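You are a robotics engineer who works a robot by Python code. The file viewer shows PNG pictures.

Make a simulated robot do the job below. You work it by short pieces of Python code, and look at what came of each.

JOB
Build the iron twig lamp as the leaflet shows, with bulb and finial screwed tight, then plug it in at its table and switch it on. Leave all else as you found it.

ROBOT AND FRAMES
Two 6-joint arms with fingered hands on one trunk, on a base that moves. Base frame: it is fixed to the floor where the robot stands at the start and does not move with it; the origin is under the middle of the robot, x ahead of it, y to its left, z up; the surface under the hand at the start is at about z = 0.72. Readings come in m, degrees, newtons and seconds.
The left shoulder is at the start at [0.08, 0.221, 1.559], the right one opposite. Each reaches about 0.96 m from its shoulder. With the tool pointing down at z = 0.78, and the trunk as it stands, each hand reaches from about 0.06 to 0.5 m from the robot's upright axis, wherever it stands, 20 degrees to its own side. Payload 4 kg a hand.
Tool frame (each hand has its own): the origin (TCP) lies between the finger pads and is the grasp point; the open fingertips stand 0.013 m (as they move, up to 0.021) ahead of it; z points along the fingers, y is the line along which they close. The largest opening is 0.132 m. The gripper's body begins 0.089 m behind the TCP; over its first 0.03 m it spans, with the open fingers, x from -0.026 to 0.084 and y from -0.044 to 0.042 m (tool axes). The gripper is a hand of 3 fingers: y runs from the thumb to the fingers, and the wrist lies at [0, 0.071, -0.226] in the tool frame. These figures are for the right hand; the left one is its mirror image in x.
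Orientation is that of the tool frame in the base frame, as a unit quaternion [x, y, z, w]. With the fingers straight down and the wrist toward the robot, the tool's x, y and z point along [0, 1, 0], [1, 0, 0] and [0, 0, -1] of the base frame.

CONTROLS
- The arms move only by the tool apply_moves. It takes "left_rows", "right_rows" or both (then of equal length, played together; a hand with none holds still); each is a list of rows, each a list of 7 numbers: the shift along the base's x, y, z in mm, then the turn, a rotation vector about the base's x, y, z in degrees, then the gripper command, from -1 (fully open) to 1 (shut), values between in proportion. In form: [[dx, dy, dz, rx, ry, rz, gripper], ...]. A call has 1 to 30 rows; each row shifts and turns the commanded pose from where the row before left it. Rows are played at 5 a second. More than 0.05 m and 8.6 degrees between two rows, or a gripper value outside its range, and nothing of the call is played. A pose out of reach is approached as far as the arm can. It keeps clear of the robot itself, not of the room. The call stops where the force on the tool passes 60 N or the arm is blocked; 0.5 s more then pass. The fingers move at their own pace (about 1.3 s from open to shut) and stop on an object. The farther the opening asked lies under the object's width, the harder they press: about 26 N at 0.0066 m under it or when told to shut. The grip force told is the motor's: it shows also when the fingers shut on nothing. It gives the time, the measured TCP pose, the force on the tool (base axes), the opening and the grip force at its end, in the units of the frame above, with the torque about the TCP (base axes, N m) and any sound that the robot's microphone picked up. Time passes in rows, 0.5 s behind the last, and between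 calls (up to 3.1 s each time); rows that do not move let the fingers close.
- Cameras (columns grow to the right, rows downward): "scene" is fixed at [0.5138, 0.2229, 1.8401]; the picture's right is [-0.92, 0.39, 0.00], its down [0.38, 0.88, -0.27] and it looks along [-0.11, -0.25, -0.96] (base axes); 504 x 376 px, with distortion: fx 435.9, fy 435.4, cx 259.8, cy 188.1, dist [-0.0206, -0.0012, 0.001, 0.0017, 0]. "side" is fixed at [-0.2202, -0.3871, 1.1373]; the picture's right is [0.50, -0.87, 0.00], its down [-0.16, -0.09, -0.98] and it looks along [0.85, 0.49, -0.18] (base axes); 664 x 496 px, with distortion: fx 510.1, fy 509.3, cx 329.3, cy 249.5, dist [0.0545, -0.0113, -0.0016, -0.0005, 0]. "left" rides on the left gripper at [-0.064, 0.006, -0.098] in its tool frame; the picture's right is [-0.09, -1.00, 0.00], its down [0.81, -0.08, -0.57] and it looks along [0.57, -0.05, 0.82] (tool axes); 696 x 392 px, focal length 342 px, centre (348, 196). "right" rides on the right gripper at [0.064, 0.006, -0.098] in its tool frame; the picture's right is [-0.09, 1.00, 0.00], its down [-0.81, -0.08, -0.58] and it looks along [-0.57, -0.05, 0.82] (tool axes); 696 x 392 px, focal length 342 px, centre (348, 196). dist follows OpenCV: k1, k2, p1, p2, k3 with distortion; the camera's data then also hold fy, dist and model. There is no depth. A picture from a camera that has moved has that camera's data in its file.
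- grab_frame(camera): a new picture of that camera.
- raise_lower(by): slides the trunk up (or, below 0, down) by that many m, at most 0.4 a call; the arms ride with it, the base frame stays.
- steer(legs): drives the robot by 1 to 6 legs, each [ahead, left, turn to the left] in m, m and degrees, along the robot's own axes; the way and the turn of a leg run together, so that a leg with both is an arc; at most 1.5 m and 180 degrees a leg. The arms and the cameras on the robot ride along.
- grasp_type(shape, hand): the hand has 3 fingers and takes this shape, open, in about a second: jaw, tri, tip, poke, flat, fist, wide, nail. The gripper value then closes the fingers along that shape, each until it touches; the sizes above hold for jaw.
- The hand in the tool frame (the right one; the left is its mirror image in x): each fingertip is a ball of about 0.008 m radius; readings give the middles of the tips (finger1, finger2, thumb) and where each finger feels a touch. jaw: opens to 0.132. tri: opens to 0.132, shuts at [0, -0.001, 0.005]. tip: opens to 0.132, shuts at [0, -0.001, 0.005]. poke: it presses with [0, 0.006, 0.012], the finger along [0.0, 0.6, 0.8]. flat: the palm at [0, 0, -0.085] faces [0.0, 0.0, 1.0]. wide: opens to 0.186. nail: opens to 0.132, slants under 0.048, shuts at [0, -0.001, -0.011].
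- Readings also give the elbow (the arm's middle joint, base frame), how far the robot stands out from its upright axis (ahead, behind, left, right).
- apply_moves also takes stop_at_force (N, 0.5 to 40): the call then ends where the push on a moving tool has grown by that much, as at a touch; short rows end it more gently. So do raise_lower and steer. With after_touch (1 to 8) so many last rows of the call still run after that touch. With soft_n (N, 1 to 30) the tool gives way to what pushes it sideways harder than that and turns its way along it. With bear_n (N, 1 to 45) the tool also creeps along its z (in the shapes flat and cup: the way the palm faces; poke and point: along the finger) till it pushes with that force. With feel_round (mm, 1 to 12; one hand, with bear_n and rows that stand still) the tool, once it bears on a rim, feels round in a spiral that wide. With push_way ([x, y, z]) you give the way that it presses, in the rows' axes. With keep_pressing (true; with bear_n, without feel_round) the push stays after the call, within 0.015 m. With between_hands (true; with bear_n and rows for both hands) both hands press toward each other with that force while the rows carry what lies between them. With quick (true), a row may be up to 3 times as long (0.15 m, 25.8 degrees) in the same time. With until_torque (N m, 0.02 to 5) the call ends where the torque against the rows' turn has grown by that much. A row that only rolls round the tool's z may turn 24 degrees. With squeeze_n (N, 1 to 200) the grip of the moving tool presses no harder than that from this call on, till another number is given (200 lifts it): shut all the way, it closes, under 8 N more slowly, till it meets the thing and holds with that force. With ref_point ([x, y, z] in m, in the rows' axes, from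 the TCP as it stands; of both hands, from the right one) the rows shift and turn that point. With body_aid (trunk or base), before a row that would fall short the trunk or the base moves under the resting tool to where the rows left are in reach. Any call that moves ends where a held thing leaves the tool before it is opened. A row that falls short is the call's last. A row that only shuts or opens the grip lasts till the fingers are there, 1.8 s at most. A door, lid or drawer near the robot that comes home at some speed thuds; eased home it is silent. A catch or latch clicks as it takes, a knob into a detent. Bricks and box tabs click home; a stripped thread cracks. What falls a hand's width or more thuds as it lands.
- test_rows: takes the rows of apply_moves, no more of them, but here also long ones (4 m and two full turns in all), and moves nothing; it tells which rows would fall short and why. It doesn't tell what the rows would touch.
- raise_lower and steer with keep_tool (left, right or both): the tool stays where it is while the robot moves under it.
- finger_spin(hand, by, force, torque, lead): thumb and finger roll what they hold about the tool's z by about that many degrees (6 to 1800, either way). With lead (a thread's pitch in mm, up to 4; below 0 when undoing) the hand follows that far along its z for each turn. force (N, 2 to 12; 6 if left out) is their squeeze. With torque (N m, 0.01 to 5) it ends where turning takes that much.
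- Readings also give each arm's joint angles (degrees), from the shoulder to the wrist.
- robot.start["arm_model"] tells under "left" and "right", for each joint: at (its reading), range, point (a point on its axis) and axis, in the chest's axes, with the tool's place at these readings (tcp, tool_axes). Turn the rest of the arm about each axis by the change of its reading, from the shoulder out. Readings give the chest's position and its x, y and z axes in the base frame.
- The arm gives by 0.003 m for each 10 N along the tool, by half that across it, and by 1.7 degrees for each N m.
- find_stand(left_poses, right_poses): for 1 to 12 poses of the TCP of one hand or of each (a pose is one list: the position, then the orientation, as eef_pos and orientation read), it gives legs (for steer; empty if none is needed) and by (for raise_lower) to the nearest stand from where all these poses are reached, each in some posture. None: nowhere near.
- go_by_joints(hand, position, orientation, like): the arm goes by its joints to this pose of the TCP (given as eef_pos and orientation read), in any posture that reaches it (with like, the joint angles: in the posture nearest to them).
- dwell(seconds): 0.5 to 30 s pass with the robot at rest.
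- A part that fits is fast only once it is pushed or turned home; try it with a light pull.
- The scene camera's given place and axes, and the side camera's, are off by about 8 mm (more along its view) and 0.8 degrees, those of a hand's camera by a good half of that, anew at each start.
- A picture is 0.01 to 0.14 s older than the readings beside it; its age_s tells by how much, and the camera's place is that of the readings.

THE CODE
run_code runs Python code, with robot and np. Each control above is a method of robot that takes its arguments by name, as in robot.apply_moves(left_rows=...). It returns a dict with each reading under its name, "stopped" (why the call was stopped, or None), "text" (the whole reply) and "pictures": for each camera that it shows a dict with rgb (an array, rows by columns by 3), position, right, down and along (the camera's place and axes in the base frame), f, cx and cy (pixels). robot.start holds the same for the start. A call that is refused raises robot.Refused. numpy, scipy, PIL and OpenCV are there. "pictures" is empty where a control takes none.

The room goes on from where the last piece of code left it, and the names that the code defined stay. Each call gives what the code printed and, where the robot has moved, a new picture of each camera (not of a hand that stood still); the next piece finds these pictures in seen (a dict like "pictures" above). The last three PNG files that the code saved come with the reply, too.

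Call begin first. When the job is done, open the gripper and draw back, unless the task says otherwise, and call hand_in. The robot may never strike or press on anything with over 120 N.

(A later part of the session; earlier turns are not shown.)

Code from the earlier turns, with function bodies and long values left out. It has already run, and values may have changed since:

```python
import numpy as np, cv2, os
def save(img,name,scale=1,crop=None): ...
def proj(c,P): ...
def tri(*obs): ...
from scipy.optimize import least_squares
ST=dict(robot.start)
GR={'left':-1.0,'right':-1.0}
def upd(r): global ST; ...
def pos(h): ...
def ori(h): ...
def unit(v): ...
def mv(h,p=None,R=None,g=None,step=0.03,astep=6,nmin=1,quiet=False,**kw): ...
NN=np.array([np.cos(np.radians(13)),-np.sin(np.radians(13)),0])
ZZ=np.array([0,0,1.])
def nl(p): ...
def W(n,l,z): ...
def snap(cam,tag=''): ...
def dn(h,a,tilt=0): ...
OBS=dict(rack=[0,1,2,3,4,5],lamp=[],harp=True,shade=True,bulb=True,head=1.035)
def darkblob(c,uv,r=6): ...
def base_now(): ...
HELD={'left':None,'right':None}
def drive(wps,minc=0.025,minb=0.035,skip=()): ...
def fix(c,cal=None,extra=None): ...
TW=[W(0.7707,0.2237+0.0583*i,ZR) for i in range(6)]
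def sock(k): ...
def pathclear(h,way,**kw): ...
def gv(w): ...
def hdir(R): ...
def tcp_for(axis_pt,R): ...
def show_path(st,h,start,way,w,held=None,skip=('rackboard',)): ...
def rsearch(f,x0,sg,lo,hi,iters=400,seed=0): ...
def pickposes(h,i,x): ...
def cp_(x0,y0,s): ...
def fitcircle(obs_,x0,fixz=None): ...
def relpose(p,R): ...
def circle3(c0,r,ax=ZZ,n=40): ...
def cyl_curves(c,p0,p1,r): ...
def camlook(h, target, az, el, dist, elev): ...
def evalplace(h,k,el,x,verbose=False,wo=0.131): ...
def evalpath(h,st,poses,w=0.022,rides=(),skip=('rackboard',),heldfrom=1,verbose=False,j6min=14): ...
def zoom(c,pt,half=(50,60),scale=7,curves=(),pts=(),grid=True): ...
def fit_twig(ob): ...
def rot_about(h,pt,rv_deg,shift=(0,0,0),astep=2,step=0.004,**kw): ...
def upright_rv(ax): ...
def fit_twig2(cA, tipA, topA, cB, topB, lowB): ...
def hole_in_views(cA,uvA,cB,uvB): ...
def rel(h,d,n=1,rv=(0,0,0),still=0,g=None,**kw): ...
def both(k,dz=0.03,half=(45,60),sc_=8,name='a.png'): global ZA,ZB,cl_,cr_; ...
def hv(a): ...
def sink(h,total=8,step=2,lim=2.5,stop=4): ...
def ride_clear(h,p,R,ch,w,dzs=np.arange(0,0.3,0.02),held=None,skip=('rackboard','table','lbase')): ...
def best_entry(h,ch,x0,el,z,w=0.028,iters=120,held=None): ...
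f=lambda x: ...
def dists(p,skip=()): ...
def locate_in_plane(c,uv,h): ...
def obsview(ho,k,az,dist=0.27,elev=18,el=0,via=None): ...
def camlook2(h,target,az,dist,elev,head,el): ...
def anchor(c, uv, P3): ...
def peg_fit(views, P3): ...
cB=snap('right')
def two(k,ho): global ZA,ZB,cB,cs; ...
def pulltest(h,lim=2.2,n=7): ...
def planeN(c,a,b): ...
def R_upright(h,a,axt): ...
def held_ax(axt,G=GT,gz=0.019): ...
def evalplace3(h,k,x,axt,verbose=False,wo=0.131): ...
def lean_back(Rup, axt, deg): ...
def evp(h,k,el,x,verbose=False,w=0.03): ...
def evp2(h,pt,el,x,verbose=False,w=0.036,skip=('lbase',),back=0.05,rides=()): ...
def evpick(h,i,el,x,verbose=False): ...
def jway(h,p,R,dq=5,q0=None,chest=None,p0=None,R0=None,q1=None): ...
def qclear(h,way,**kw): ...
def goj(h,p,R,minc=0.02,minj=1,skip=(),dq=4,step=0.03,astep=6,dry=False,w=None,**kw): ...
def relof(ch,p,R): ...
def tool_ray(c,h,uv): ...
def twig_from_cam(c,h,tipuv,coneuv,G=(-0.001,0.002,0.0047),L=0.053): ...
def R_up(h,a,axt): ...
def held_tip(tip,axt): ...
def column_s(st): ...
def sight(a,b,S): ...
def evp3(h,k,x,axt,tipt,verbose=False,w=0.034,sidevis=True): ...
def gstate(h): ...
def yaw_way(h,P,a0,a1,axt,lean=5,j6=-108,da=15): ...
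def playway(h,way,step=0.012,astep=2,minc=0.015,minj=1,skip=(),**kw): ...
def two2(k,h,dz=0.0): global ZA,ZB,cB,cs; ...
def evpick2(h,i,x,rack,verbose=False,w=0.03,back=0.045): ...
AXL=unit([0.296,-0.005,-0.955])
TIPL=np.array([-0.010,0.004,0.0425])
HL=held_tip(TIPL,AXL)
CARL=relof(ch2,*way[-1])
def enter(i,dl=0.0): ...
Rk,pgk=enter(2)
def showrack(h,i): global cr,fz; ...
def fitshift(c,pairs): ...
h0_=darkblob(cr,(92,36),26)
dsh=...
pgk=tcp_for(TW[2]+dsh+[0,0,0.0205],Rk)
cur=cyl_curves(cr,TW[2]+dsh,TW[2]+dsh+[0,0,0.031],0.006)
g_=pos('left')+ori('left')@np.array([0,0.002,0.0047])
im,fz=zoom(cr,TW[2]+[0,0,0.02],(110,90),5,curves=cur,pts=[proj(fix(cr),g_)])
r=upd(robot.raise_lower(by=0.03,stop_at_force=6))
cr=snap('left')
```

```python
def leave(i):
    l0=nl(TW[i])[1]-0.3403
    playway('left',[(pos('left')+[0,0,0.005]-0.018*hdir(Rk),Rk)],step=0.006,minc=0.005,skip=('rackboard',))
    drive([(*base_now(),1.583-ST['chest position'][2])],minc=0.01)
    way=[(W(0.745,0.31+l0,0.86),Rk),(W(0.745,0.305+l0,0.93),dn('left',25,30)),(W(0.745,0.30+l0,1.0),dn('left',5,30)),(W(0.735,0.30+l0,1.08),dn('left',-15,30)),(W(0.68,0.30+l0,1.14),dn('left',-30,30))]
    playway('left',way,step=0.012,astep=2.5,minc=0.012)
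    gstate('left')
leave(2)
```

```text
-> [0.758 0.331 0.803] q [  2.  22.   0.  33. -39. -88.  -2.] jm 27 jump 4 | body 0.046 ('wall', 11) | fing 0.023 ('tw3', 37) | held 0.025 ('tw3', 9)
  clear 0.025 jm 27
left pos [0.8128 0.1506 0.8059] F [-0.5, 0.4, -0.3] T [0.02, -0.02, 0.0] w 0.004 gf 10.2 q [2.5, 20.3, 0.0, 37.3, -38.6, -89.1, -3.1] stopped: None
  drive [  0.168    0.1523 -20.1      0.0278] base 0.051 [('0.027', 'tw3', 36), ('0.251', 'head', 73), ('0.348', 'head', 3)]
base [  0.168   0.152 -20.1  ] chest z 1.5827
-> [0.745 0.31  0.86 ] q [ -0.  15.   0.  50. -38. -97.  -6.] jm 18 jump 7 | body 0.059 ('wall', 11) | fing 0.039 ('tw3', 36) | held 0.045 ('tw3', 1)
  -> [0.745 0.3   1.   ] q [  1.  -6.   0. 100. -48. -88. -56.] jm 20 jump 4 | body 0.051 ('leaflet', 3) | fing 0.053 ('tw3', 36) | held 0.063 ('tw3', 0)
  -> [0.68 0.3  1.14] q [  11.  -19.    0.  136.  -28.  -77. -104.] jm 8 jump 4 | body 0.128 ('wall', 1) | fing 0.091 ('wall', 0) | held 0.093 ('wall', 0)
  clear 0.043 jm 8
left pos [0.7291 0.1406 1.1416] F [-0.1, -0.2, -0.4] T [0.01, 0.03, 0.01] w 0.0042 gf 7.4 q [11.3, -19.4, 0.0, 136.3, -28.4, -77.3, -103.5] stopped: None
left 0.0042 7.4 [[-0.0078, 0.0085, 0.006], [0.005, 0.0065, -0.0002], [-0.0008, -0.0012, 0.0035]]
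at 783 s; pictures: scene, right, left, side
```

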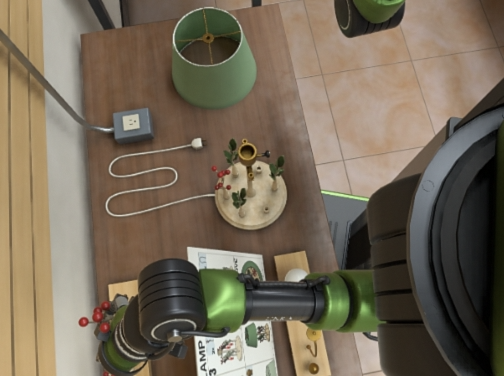

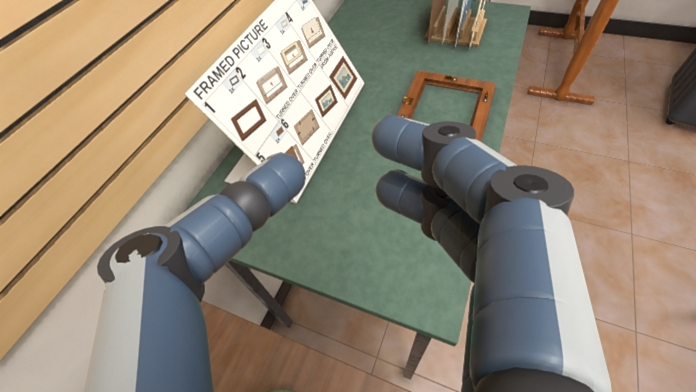

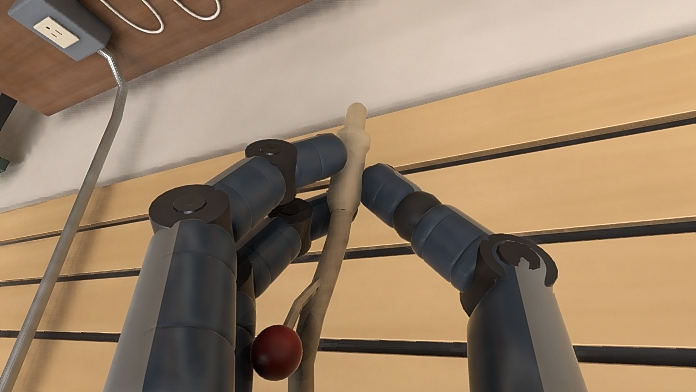

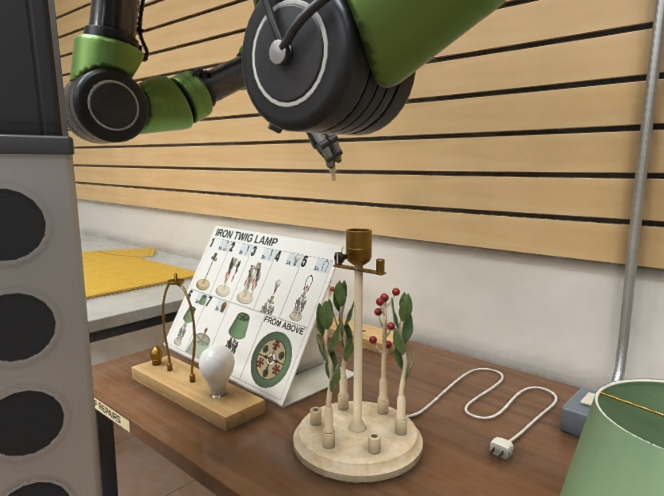

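```python
drive([(-0.18,0.0,-20.1,0)])
drive([(*base_now(),1.43-ST['chest position'][2])])
Rm=lean_back(R_up('left',-58,AXL),AXL,6)
playway('left',[(W(0.33,0.12,0.90),Rm)],minc=0.015)
gstate('left')
cs=snap('side');cr=snap('left')
tipw=pos('left')+ori('left')@TIPL
a,ZA=zoom(cs,tipw+[0,0,0.035],(35,50),9);b,ZB=zoom(cr,tipw+[0,0,0.025],(60,75),6)
save(np.hstack([a,b]),'a.png')
```

```text
drive [ -0.18   0.   -20.1    0.  ] base 0.071 [('0.113', 'leaflet', 90), ('0.276', 'head', 73), ('0.367', 'head', 3)]
base [ -0.182   0.004 -20.6  ] chest z 1.5809
  drive [ -0.1816   0.0043 -20.6     -0.1509] base 0.225 [('0.091', 'head', 0), ('0.253', 'green', 16), ('0.441', 'rear', 3)]
base [ -0.182   0.004 -20.6  ] chest z 1.4343
-> [0.33 0.12 0.9 ] q [  15.  -19.    0.  121.   -9.  -58. -134.] jm 7 jump 4 | body 0.106 ('head', 1) | fing 0.059 ('ltw3', 0) | held 0.067 ('ltw3', 9)
  clear 0.063 jm 7
left pos [0.3493 0.0436 0.9005] F [-0.5, 0.3, -0.4] T [0.0, 0.04, -0.02] w 0.0037 gf 6.8 q [15.4, -19.3, 0.0, 122.2, -9.5, -58.2, -133.5] stopped: None
left 0.0037 6.8 [[-0.0086, 0.0077, 0.0063], [0.0046, 0.006, -0.0005], [-0.0013, -0.0022, 0.0042]]
crop origin 230 282 scale 9
crop origin 288 85 scale 6
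at 791 s; pictures: scene, right, left, side, a.png
```

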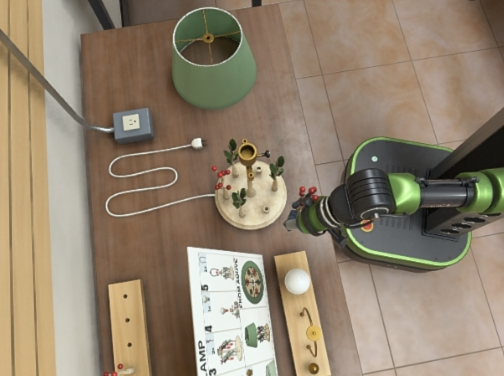

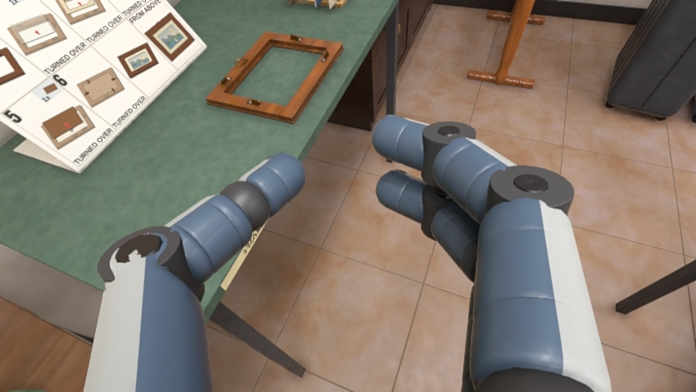

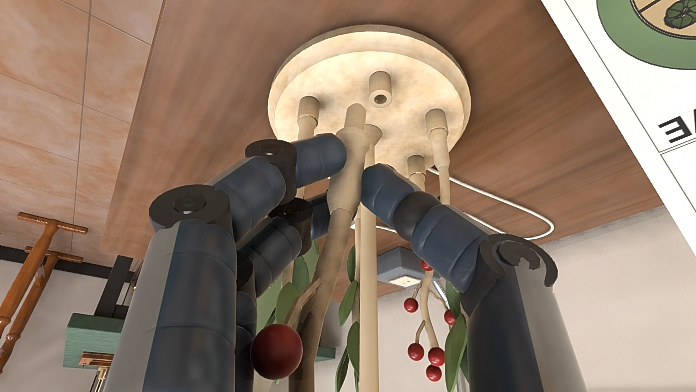

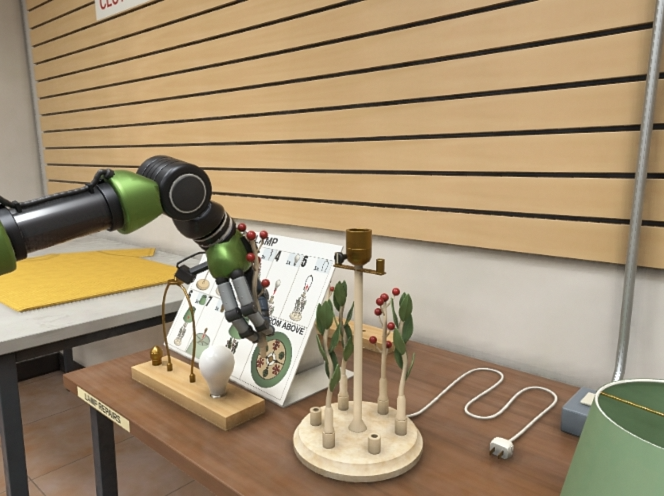

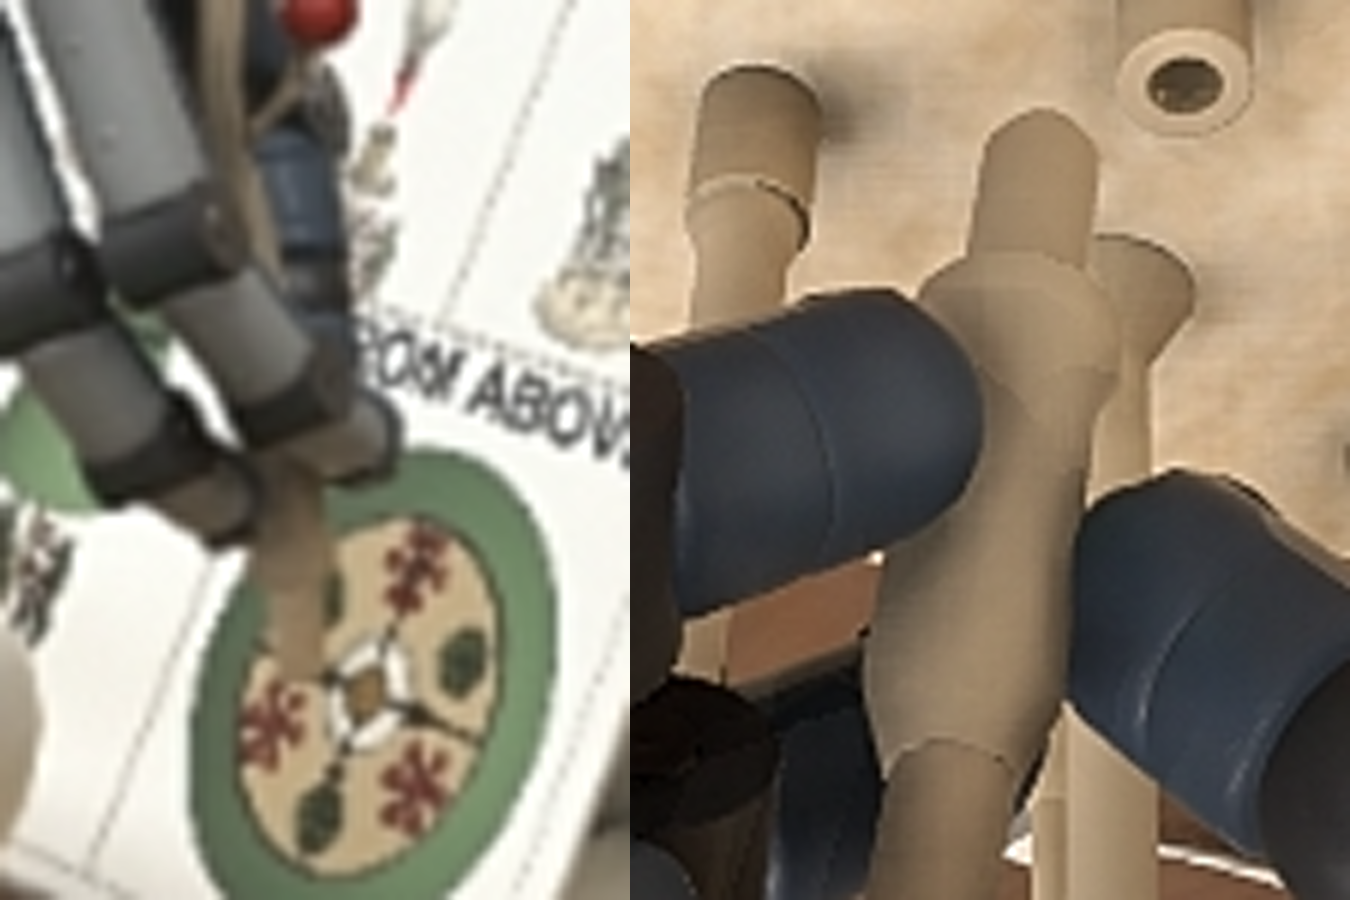

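```python
R=ori('left');P=pos('left')
t_,e1=tri((fix(cs),ZA(301,672)),(fix(cr),ZB(1043-630,145)))
ax=unit(np.cross(planeN(fix(cs),ZA(301,672),ZA(287,480)),planeN(fix(cr),ZB(1043-630,145),ZB(950-630,770))));ax*=np.sign(ax[2])
print(R.T@(t_-P),R.T@ax,e1)
t2,a2=twig_from_cam(cr,'left',ZB(1043-630,145),ZB(950-630,770),G=(-0.002,0.003,0.0047))
TIPT=(t2+R.T@(t_-P))/2;AXT=unit(a2+R.T@ax);HELD['left']=held_tip(TIPT,AXT)
for a in (-75,-68,-60,-52):
    print(a,evp3('left',2,[*base_now(),1.434,a],AXT,TIPT,True,w=0.02))
```

```text
[-0.015   0.0018  0.0416] [ 0.3748  0.0856 -0.9232] [0.0006, 0.0006]
tip [-0.0156  0.0017  0.0385] axis [ 0.3736  0.0856 -0.9236] res [ 0.1  0.  -1.9 -0.2 -0.3] el 67.5
    [0.393 0.073 0.793] 0 q [  11.   -5.    0.   93.   -9.  -48. -131.] fing 0.014 ltw1 body 0.020 ('ltw1', 1) held 1.000 ()
    [0.393 0.073 0.818] 0 q [  11.   -5.    0.   97.   -8.  -53. -132.] fing 0.005 ltw1 body 0.020 ('ltw1', 1) held 1.000 ()
    [0.38  0.122 0.793] 0 q [  19.   -8.    0.   95.   -2.  -48. -142.] fing 0.038 leaflet body 0.034 ('bulb', 3) held 1.000 ()
    [0.38  0.122 0.843] 0 q [  19.   -8.    0.  104.   -2.  -56. -142.] fing 0.046 ltw1 body 0.065 ('ltw1', 1) held 1.000 ()
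   sight 0.193
-75 0.02238988194695573
    [0.393 0.074 0.793] 0 q [   9.   -5.    0.   93.  -16.  -50. -119.] fing 0.013 ltw3 body 0.025 ('ltw1', 1) held 1.000 ()
    [0.393 0.074 0.818] 0 q [   9.   -6.    0.   98.  -15.  -54. -121.] fing 0.007 ltw3 body 0.025 ('ltw1', 1) held 1.000 ()
    [0.374 0.12  0.793] 0 q [  17.   -9.    0.   97.  -10.  -49. -129.] fing 0.046 leaflet body 0.044 ('bulb', 3) held 1.000 ()
    [0.374 0.12  0.843] 0 q [  17.  -10.    0.  106.   -9.  -57. -131.] fing 0.050 ltw3 body 0.072 ('ltw1', 1) held 1.000 ()
   sight 0.187
-68 0.02892406292139819
    [0.392 0.074 0.793] 0 q [   7.   -6.    0.   94.  -23.  -54. -107.] fing 0.010 ltw3 body 0.031 ('ltw3', 0) held 1.000 ()
    [0.392 0.074 0.818] 0 q [   7.   -6.    0.   98.  -22.  -58. -109.] fing 0.004 ltw3 body 0.031 ('ltw3', 0) held 1.000 ()
    [0.367 0.118 0.793] 0 q [  13.  -11.    0.   98.  -19.  -51. -115.] fing 0.051 ltw3 body 0.058 ('bulb', 3) held 1.000 ()
    [0.367 0.118 0.843] 0 q [  13.  -11.    0.  107.  -17.  -59. -118.] fing 0.046 ltw3 body 0.076 ('ltw3', 0) held 1.000 ()
   sight 0.180
-60 0.020832278941386805
    [0.392 0.075 0.793] 0 q [  4.  -6.   0.  94. -29. -58. -96.] fing 0.008 ltw3 body 0.026 ('ltw3', 0) held 1.000 ()
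    [0.392 0.075 0.818] 0 q [  4.  -6.   0.  98. -28. -62. -98.] fing 0.002 ltw3 body 0.026 ('ltw3', 0) held 1.000 ()
    [0.361 0.114 0.793] 0 q [  10.  -12.    0.   99.  -26.  -55. -102.] fing 0.045 ltw3 body 0.070 ('ltw3', 0) held 1.000 ()
    [0.361 0.114 0.843] 0 q [  10.  -12.    0.  108.  -24.  -63. -106.] fing 0.041 ltw3 body 0.070 ('ltw3', 0) held 1.000 ()
   sight 0.173
-52 0.014136570919725474
at 791 s; pictures: none, as the robot has not moved
```

```python
Rp=R_up('left',-67,AXT);php=sock(2)+[0,0,0.007]-Rp@TIPT
playway('left',[(php-0.045*hdir(Rp)+[0,0,0.015],Rp)],minc=0.012)
playway('left',[(php-0.02*hdir(Rp)+[0,0,0.002],Rp),(php,Rp)],minc=0.003,skip=('lbase',),step=0.005,stop_at_force=4)
two2(2,'left')
```

```text
-> [0.375 0.115 0.832] q [  16.  -10.    0.  104.  -10.  -55. -128.] jm 10 jump 4 | body 0.067 ('ltw1', 1) | fing 0.050 ('ltw3', 3) | held 0.039 ('lbase', 0)
  clear 0.039 jm 10
left pos [0.3905 0.0281 0.8327] F [0.3, 0.0, -0.3] T [0.0, 0.01, -0.01] w 0.0037 gf 7.2 q [15.6, -10.3, 0.0, 104.7, -10.3, -55.2, -128.5] stopped: None
  -> [0.393 0.074 0.817] q [   9.   -6.    0.   98.  -16.  -55. -120.] jm 20 jump 2 | body 0.026 ('ltw1', 1) | fing 0.010 ('ltw3', 8) | held 0.016 ('ltw3', 9)
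  clear 0.014 jm 18
left pos [ 0.3993 -0.0159  0.8157] F [0.0, -0.3, 0.7] T [0.0, 0.02, 0.0] w 0.0037 gf 7.0 q [9.0, -6.5, 0.0, 98.3, -15.6, -54.2, -119.8] stopped: None
crop origin 293 366 scale 16
crop origin 308 78 scale 12
at 796 s; pictures: scene, left, side, a.png
```

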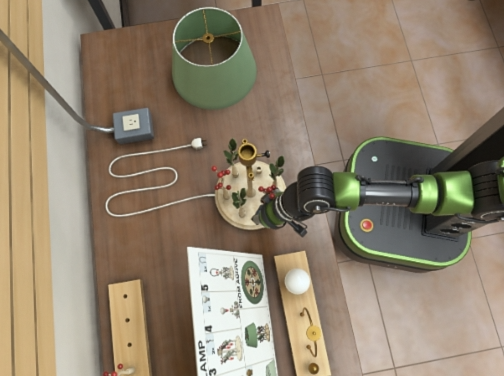

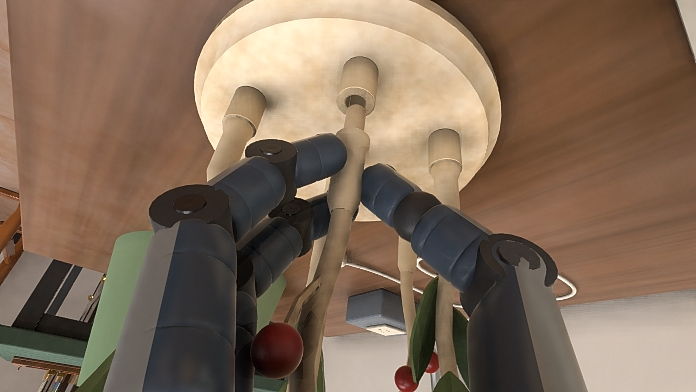

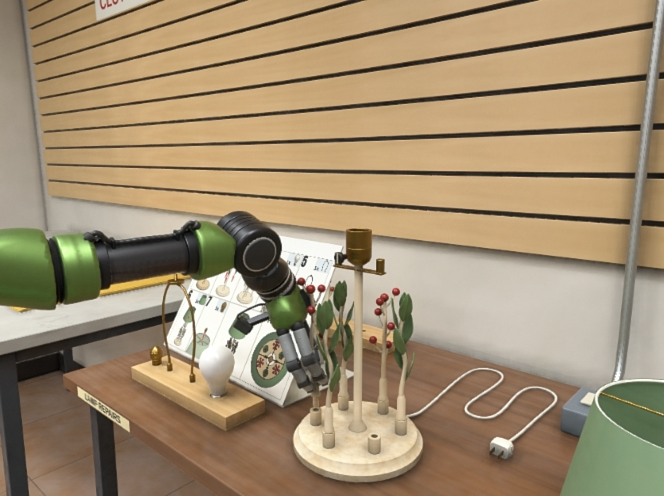

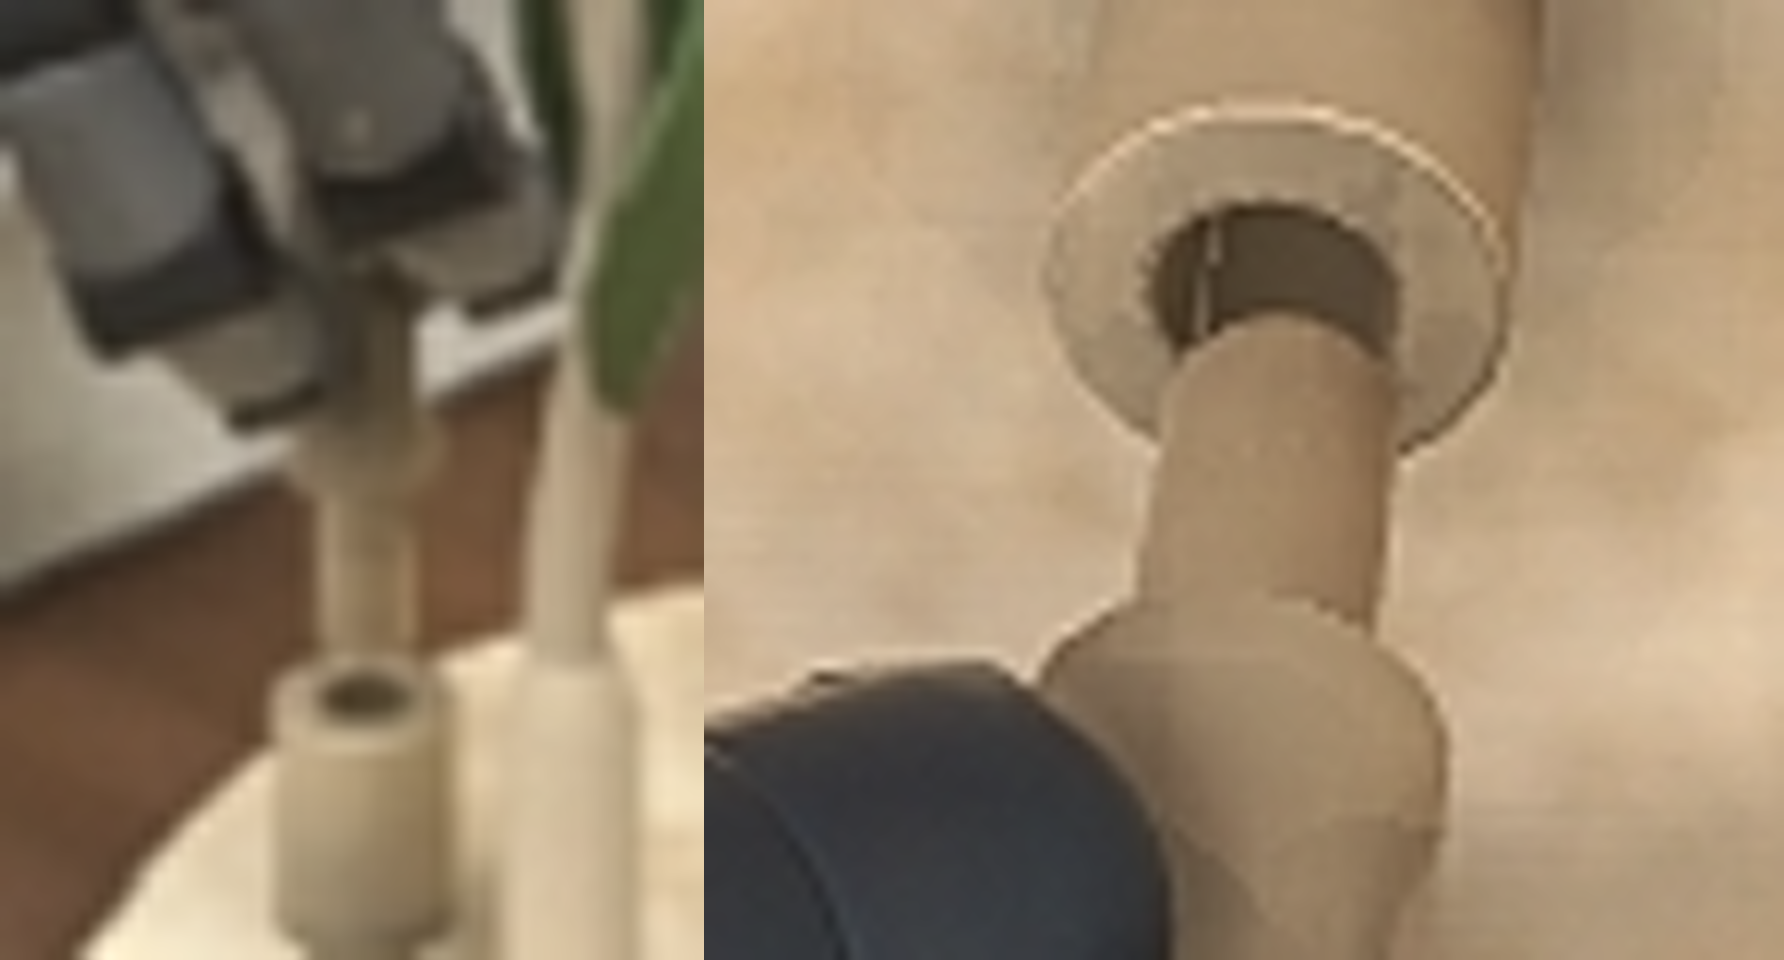

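```python
tip,ax=peg_fit([(cs,ZA(365,697),ZA(369,648),ZA(365,450)),(cB,ZB(1274-704,296),ZB(1282-704,385),ZB(1242-704,745))],sock(2))
d=sock(2)-tip; d[2]=0
rel('left',d*1000,2,quiet=True)
r=sink('left',total=12,step=2)
if not r['stopped'] and r['left_mean force'][2]<2:
    r=sink('left',total=18,step=2,lim=5.5,stop=9)
two2(2,'left');gstate('left')
```

```text
tip-hole nl mm [0.8 0.3 4.5] [0.0001, 0.0001] lean [0.7 1.8]
sank 2.8 [0.09, 0.29, -0.31] None
sank 3.5 [-0.45, -0.16, -0.46] None
sank 6.2 [-0.19, 0.1, -0.42] None
sank 9.1 [-0.07, -0.47, -0.6] None
sank 10.6 [0.32, -0.06, -0.43] None
sank 11.5 [0.2, 0.18, -0.18] None
sank 2.3 [-0.17, -0.38, -0.44] None
sank 5.0 [-0.11, -0.38, -0.55] None
sank 7.8 [-0.83, -1.24, -0.04] None
sank 8.2 [-0.23, -1.24, 0.04] None
sank 10.3 [-0.43, -0.3, -0.59] None
sank 12.2 [-0.3, -1.24, 1.69] None
sank 12.4 [0.0, -1.85, 4.89] None
sank 12.4 [-1.1, -0.68, 9.05] None
crop origin 293 366 scale 16
crop origin 303 121 scale 12
left 0.0041 10.1 [[-0.0077, 0.0075, 0.0052], [0.0062, 0.0076, -0.001], [-0.001, -0.0021, 0.0025]]
at 814 s; pictures: scene, left, side, a.png
```

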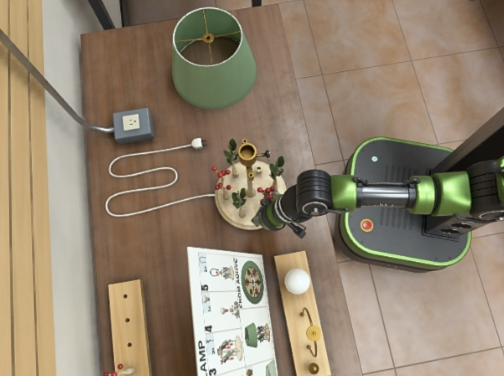

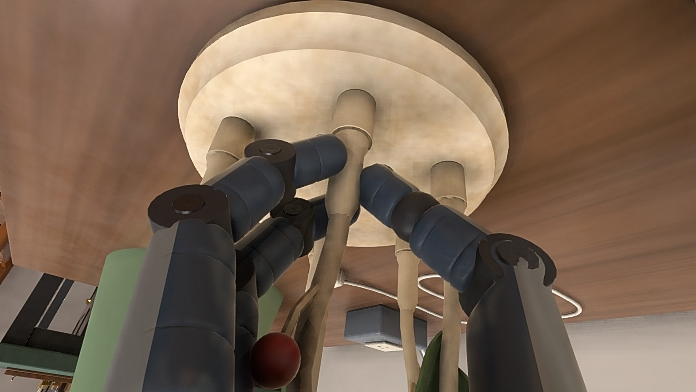

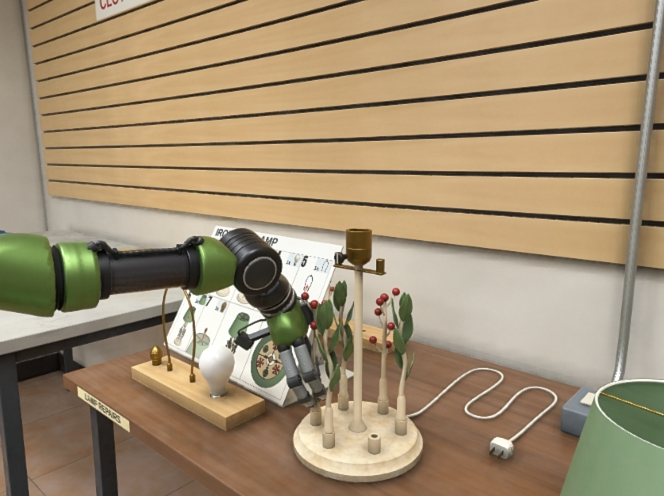

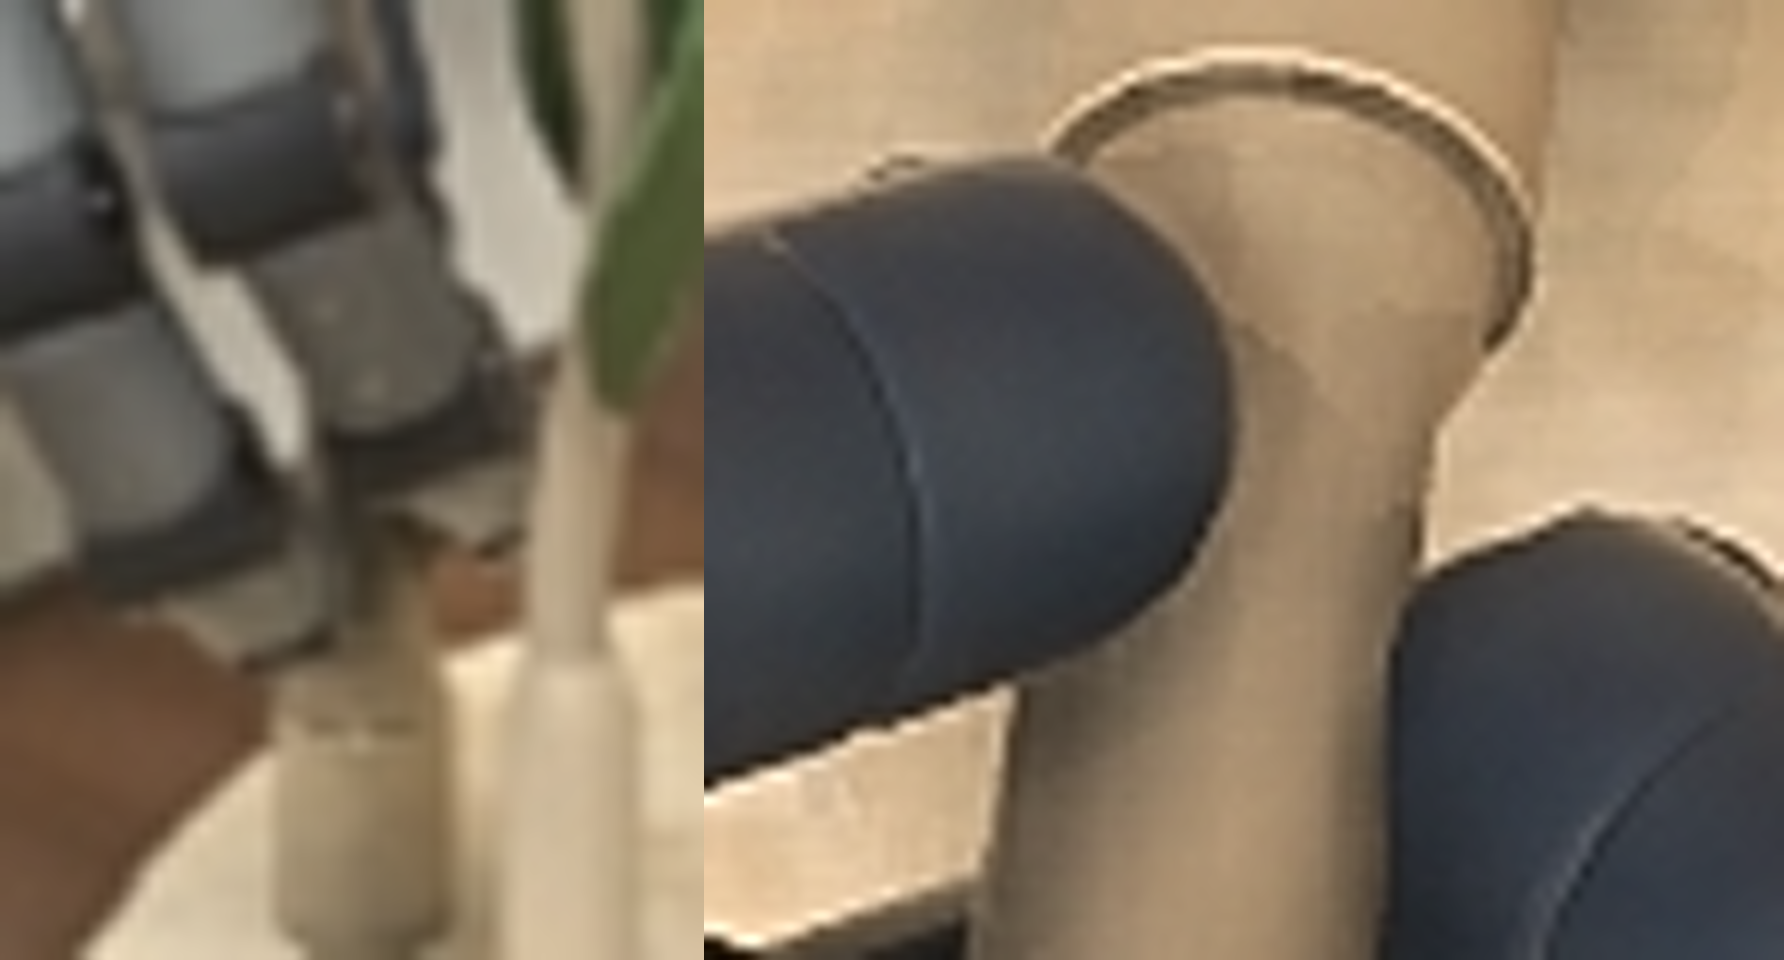

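```python
ok=pulltest('left',lim=2.2,n=9);print(ok)
two2(2,'left')
if ok:
    HELD['left']=None
    R=ori('left');P=pos('left');fh=unit(np.cross(ZZ,R[:,1]));fh*=np.sign(fh@hdir(R))
    rel('left',(0,0,0),1,g=gv(0.028),still=3)
    r=mv('left',P-0.03*fh+[0,0,0.004],R,step=0.004,stop_at_force=4)
    if not r['stopped']:
        OBS['lamp']=[5,1,3,0,2]
        pathclear('left',[(P-0.06*fh-0.02*NN+[0,0,0.04],R),(W(0.31,0.13,0.95),R)])
```

```text
up 0.3 [-1.83, -2.26, 6.58]
up 0.4 [-1.11, -1.53, 4.41]
up 0.4 [0.83, -3.28, 1.45]
up 0.7 [0.84, -3.92, -0.13]
up 0.9 [1.0, -2.52, -2.15]
up 1.5 [0.83, -3.44, -4.42]
True
crop origin 293 366 scale 16
crop origin 303 117 scale 12
left pos [ 0.3997 -0.0177  0.7928] F [-0.5, -0.2, -0.3] T [0.02, 0.04, 0.0] w 0.0297 gf 0.1 q [8.8, -6.0, 0.0, 94.0, -16.6, -50.5, -118.3] stopped: None
left pos [0.3881 0.0107 0.7969] F [0.3, -1.0, 0.1] T [0.01, 0.04, 0.01] w 0.0297 gf 0.0 q [12.7, -9.3, 0.0, 98.0, -13.4, -50.1, -123.3] stopped: None
  -> [0.339 0.122 0.833] q [  17.  -15.    0.  109.  -10.  -54. -129.] jm 12 jump 3 | body 0.026 ('ltw2', 0) | fing 0.018 ('ltw2', 9) 
  -> [0.31 0.13 0.95] q [  18.  -17.    0.  130.   -7.  -73. -134.] jm 10 jump 2 | body 0.060 ('ltw2', 1) | fing 0.037 ('ltw2', 0)
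at 824 s; pictures: scene, left, side, a.png
```

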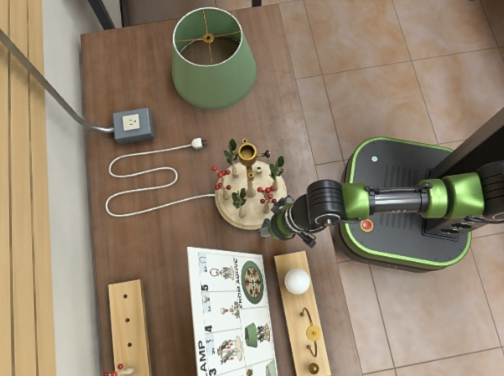

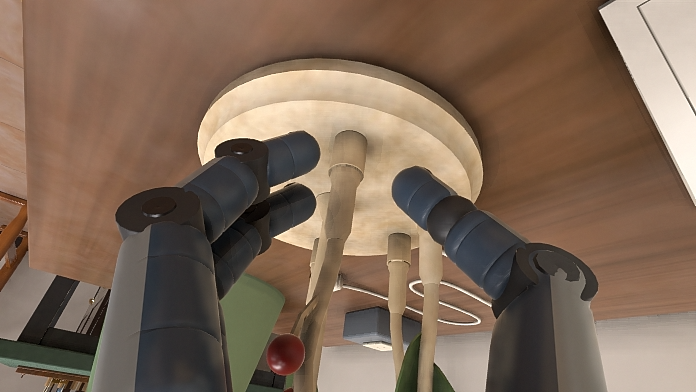

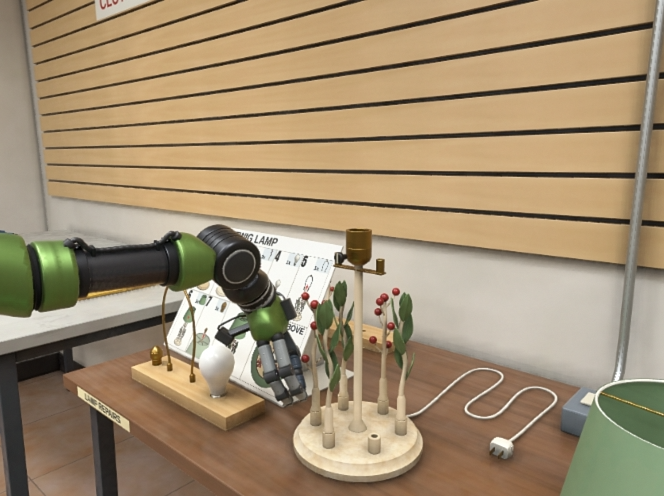

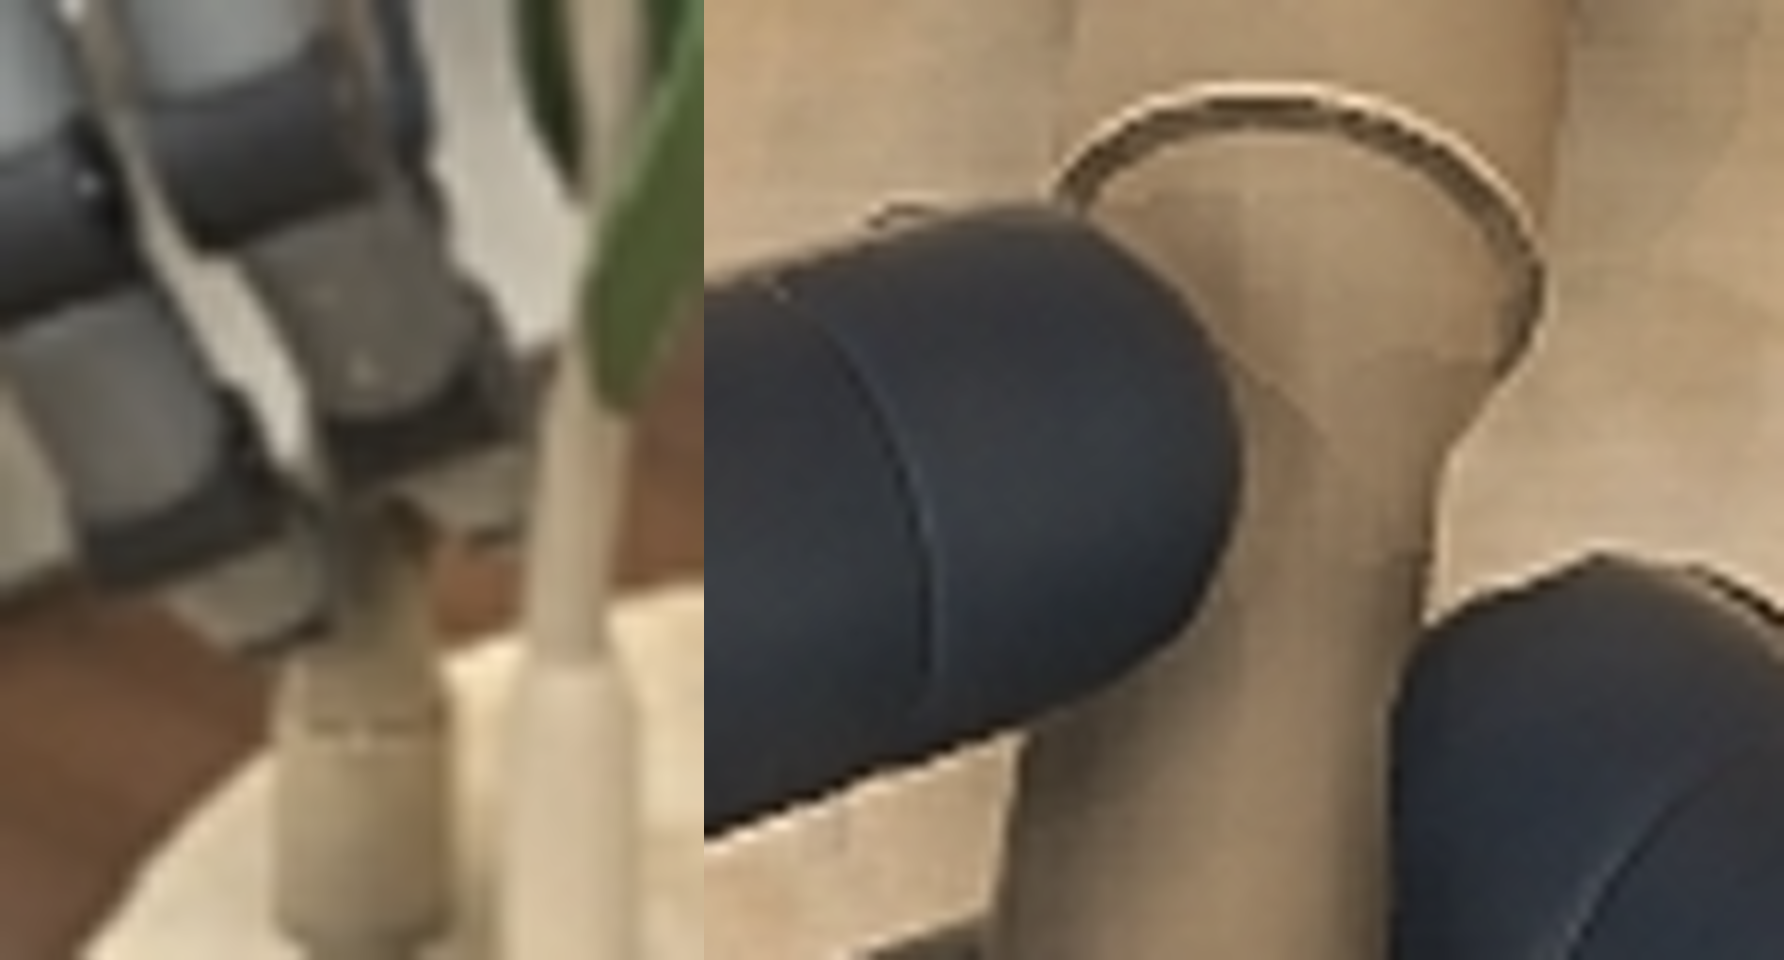

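```python
playway('left',[(P-0.06*fh-0.02*NN+[0,0,0.04],R),(W(0.31,0.13,0.95),R)],step=0.015)
drive([(*base_now(),1.583-ST['chest position'][2])])
GR['left']=gv(0.034)
goj('left',*relpose(*CARL))
drive([(0.165,0.213,-20.6,0)])
Rk,pgk=enter(3)
showrack('left',3)
```

```text
-> [0.339 0.122 0.833] q [  17.  -15.    0.  109.  -10.  -54. -129.] jm 12 jump 3 | body 0.026 ('ltw2', 0) | fing 0.018 ('ltw2', 9) 
  -> [0.31 0.13 0.95] q [  18.  -17.    0.  130.   -7.  -73. -134.] jm 10 jump 2 | body 0.060 ('ltw2', 1) | fing 0.037 ('ltw2', 0)
  clear 0.022 jm 10
left pos [0.3312 0.0575 0.9497] F [-0.2, -0.1, 0.5] T [-0.04, 0.02, 0.0] w 0.0297 gf 0.1 q [17.7, -18.1, 0.0, 131.3, -7.9, -73.4, -134.0] stopped: None
  drive [ -0.1819   0.0041 -20.6      0.149 ] base 0.225 [('0.063', 'ltw2', 32), ('0.275', 'green', 16), ('0.452', 'rear', 3)]
base [ -0.182   0.004 -20.6  ] chest z 1.5834
-> [0.31  0.133 1.102] q [  17.  -18.    0.  131.  -10.  -74. -130.] jm 9 jump 2 | body 0.213 ('head', 1) | fing 0.137 ('head', 0) 
  -> [0.312 0.135 1.106] q [  16.  -18.    0.  132.  -13.  -74. -126.] jm 9 jump 2 | body 0.217 ('head', 1) | fing 0.136 ('head', 0) 
  -> [0.329 0.147 1.138] q [  11.  -20.    0.  135.  -29.  -77. -103.] jm 7 jump 2 | body 0.237 ('head', 0) | fing 0.144 ('head', 0)
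  clear 0.140 jm 7
left pos [0.3545 0.0693 1.1381] F [0.1, 0.1, 0.8] T [-0.01, 0.02, 0.04] w 0.0348 gf 0.0 q [10.6, -19.9, 0.0, 136.2, -28.9, -76.8, -102.6] stopped: None
  drive [  0.165   0.213 -20.6     0.   ] base 0.053 [('0.131', 'wall', 36), ('0.236', 'head', 73), ('0.380', 'head', 3)]
base [  0.164   0.21  -20.6  ] chest z 1.583
  -> [0.735 0.333 0.93 ] q [ -5.   2.   0.  79. -45. -99. -29.] jm 16 jump 4 | body 0.039 ('leaflet', 3) | fing 0.028 ('tw3', 32) 
  -> [0.732 0.343 0.86 ] q [ -4.  15.   0.  51. -36. -99.  -3.] jm 14 jump 5 | body 0.045 ('leaflet', 3) | fing 0.027 ('tw3', 32)
  clear 0.031 jm 9
left pos [0.7905 0.1713 0.8607] F [-0.1, -1.0, -0.9] T [-0.03, -0.02, 0.0] w 0.0348 gf 0.1 q [-3.8, 14.3, 0.0, 51.8, -36.0, -99.7, -3.7] stopped: None
  drive [  0.1643   0.2095 -20.6     -0.057 ] base 0.054 [('0.029', 'tw3', 0), ('0.203', 'head', 73), ('0.335', 'head', 3)]
base [  0.164   0.21  -20.6  ] chest z 1.5252
-> [0.741 0.368 0.771] q [ -0.  20.   0.  36. -37. -90.  -0.] jm 19 jump 6 | body 0.038 ('leaflet', 33) | fing 0.024 ('tw3', 0)
  clear 0.028 jm 19
left pos [0.8048 0.1914 0.7713] F [-0.4, 0.1, -0.3] T [-0.04, -0.01, 0.01] w 0.0348 gf 0.0 q [-0.1, 18.6, 0.0, 39.3, -37.2, -90.7, -1.3] stopped: None
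crop origin 239 119 scale 5
at 843 s; pictures: scene, right, left, side, a.png
```

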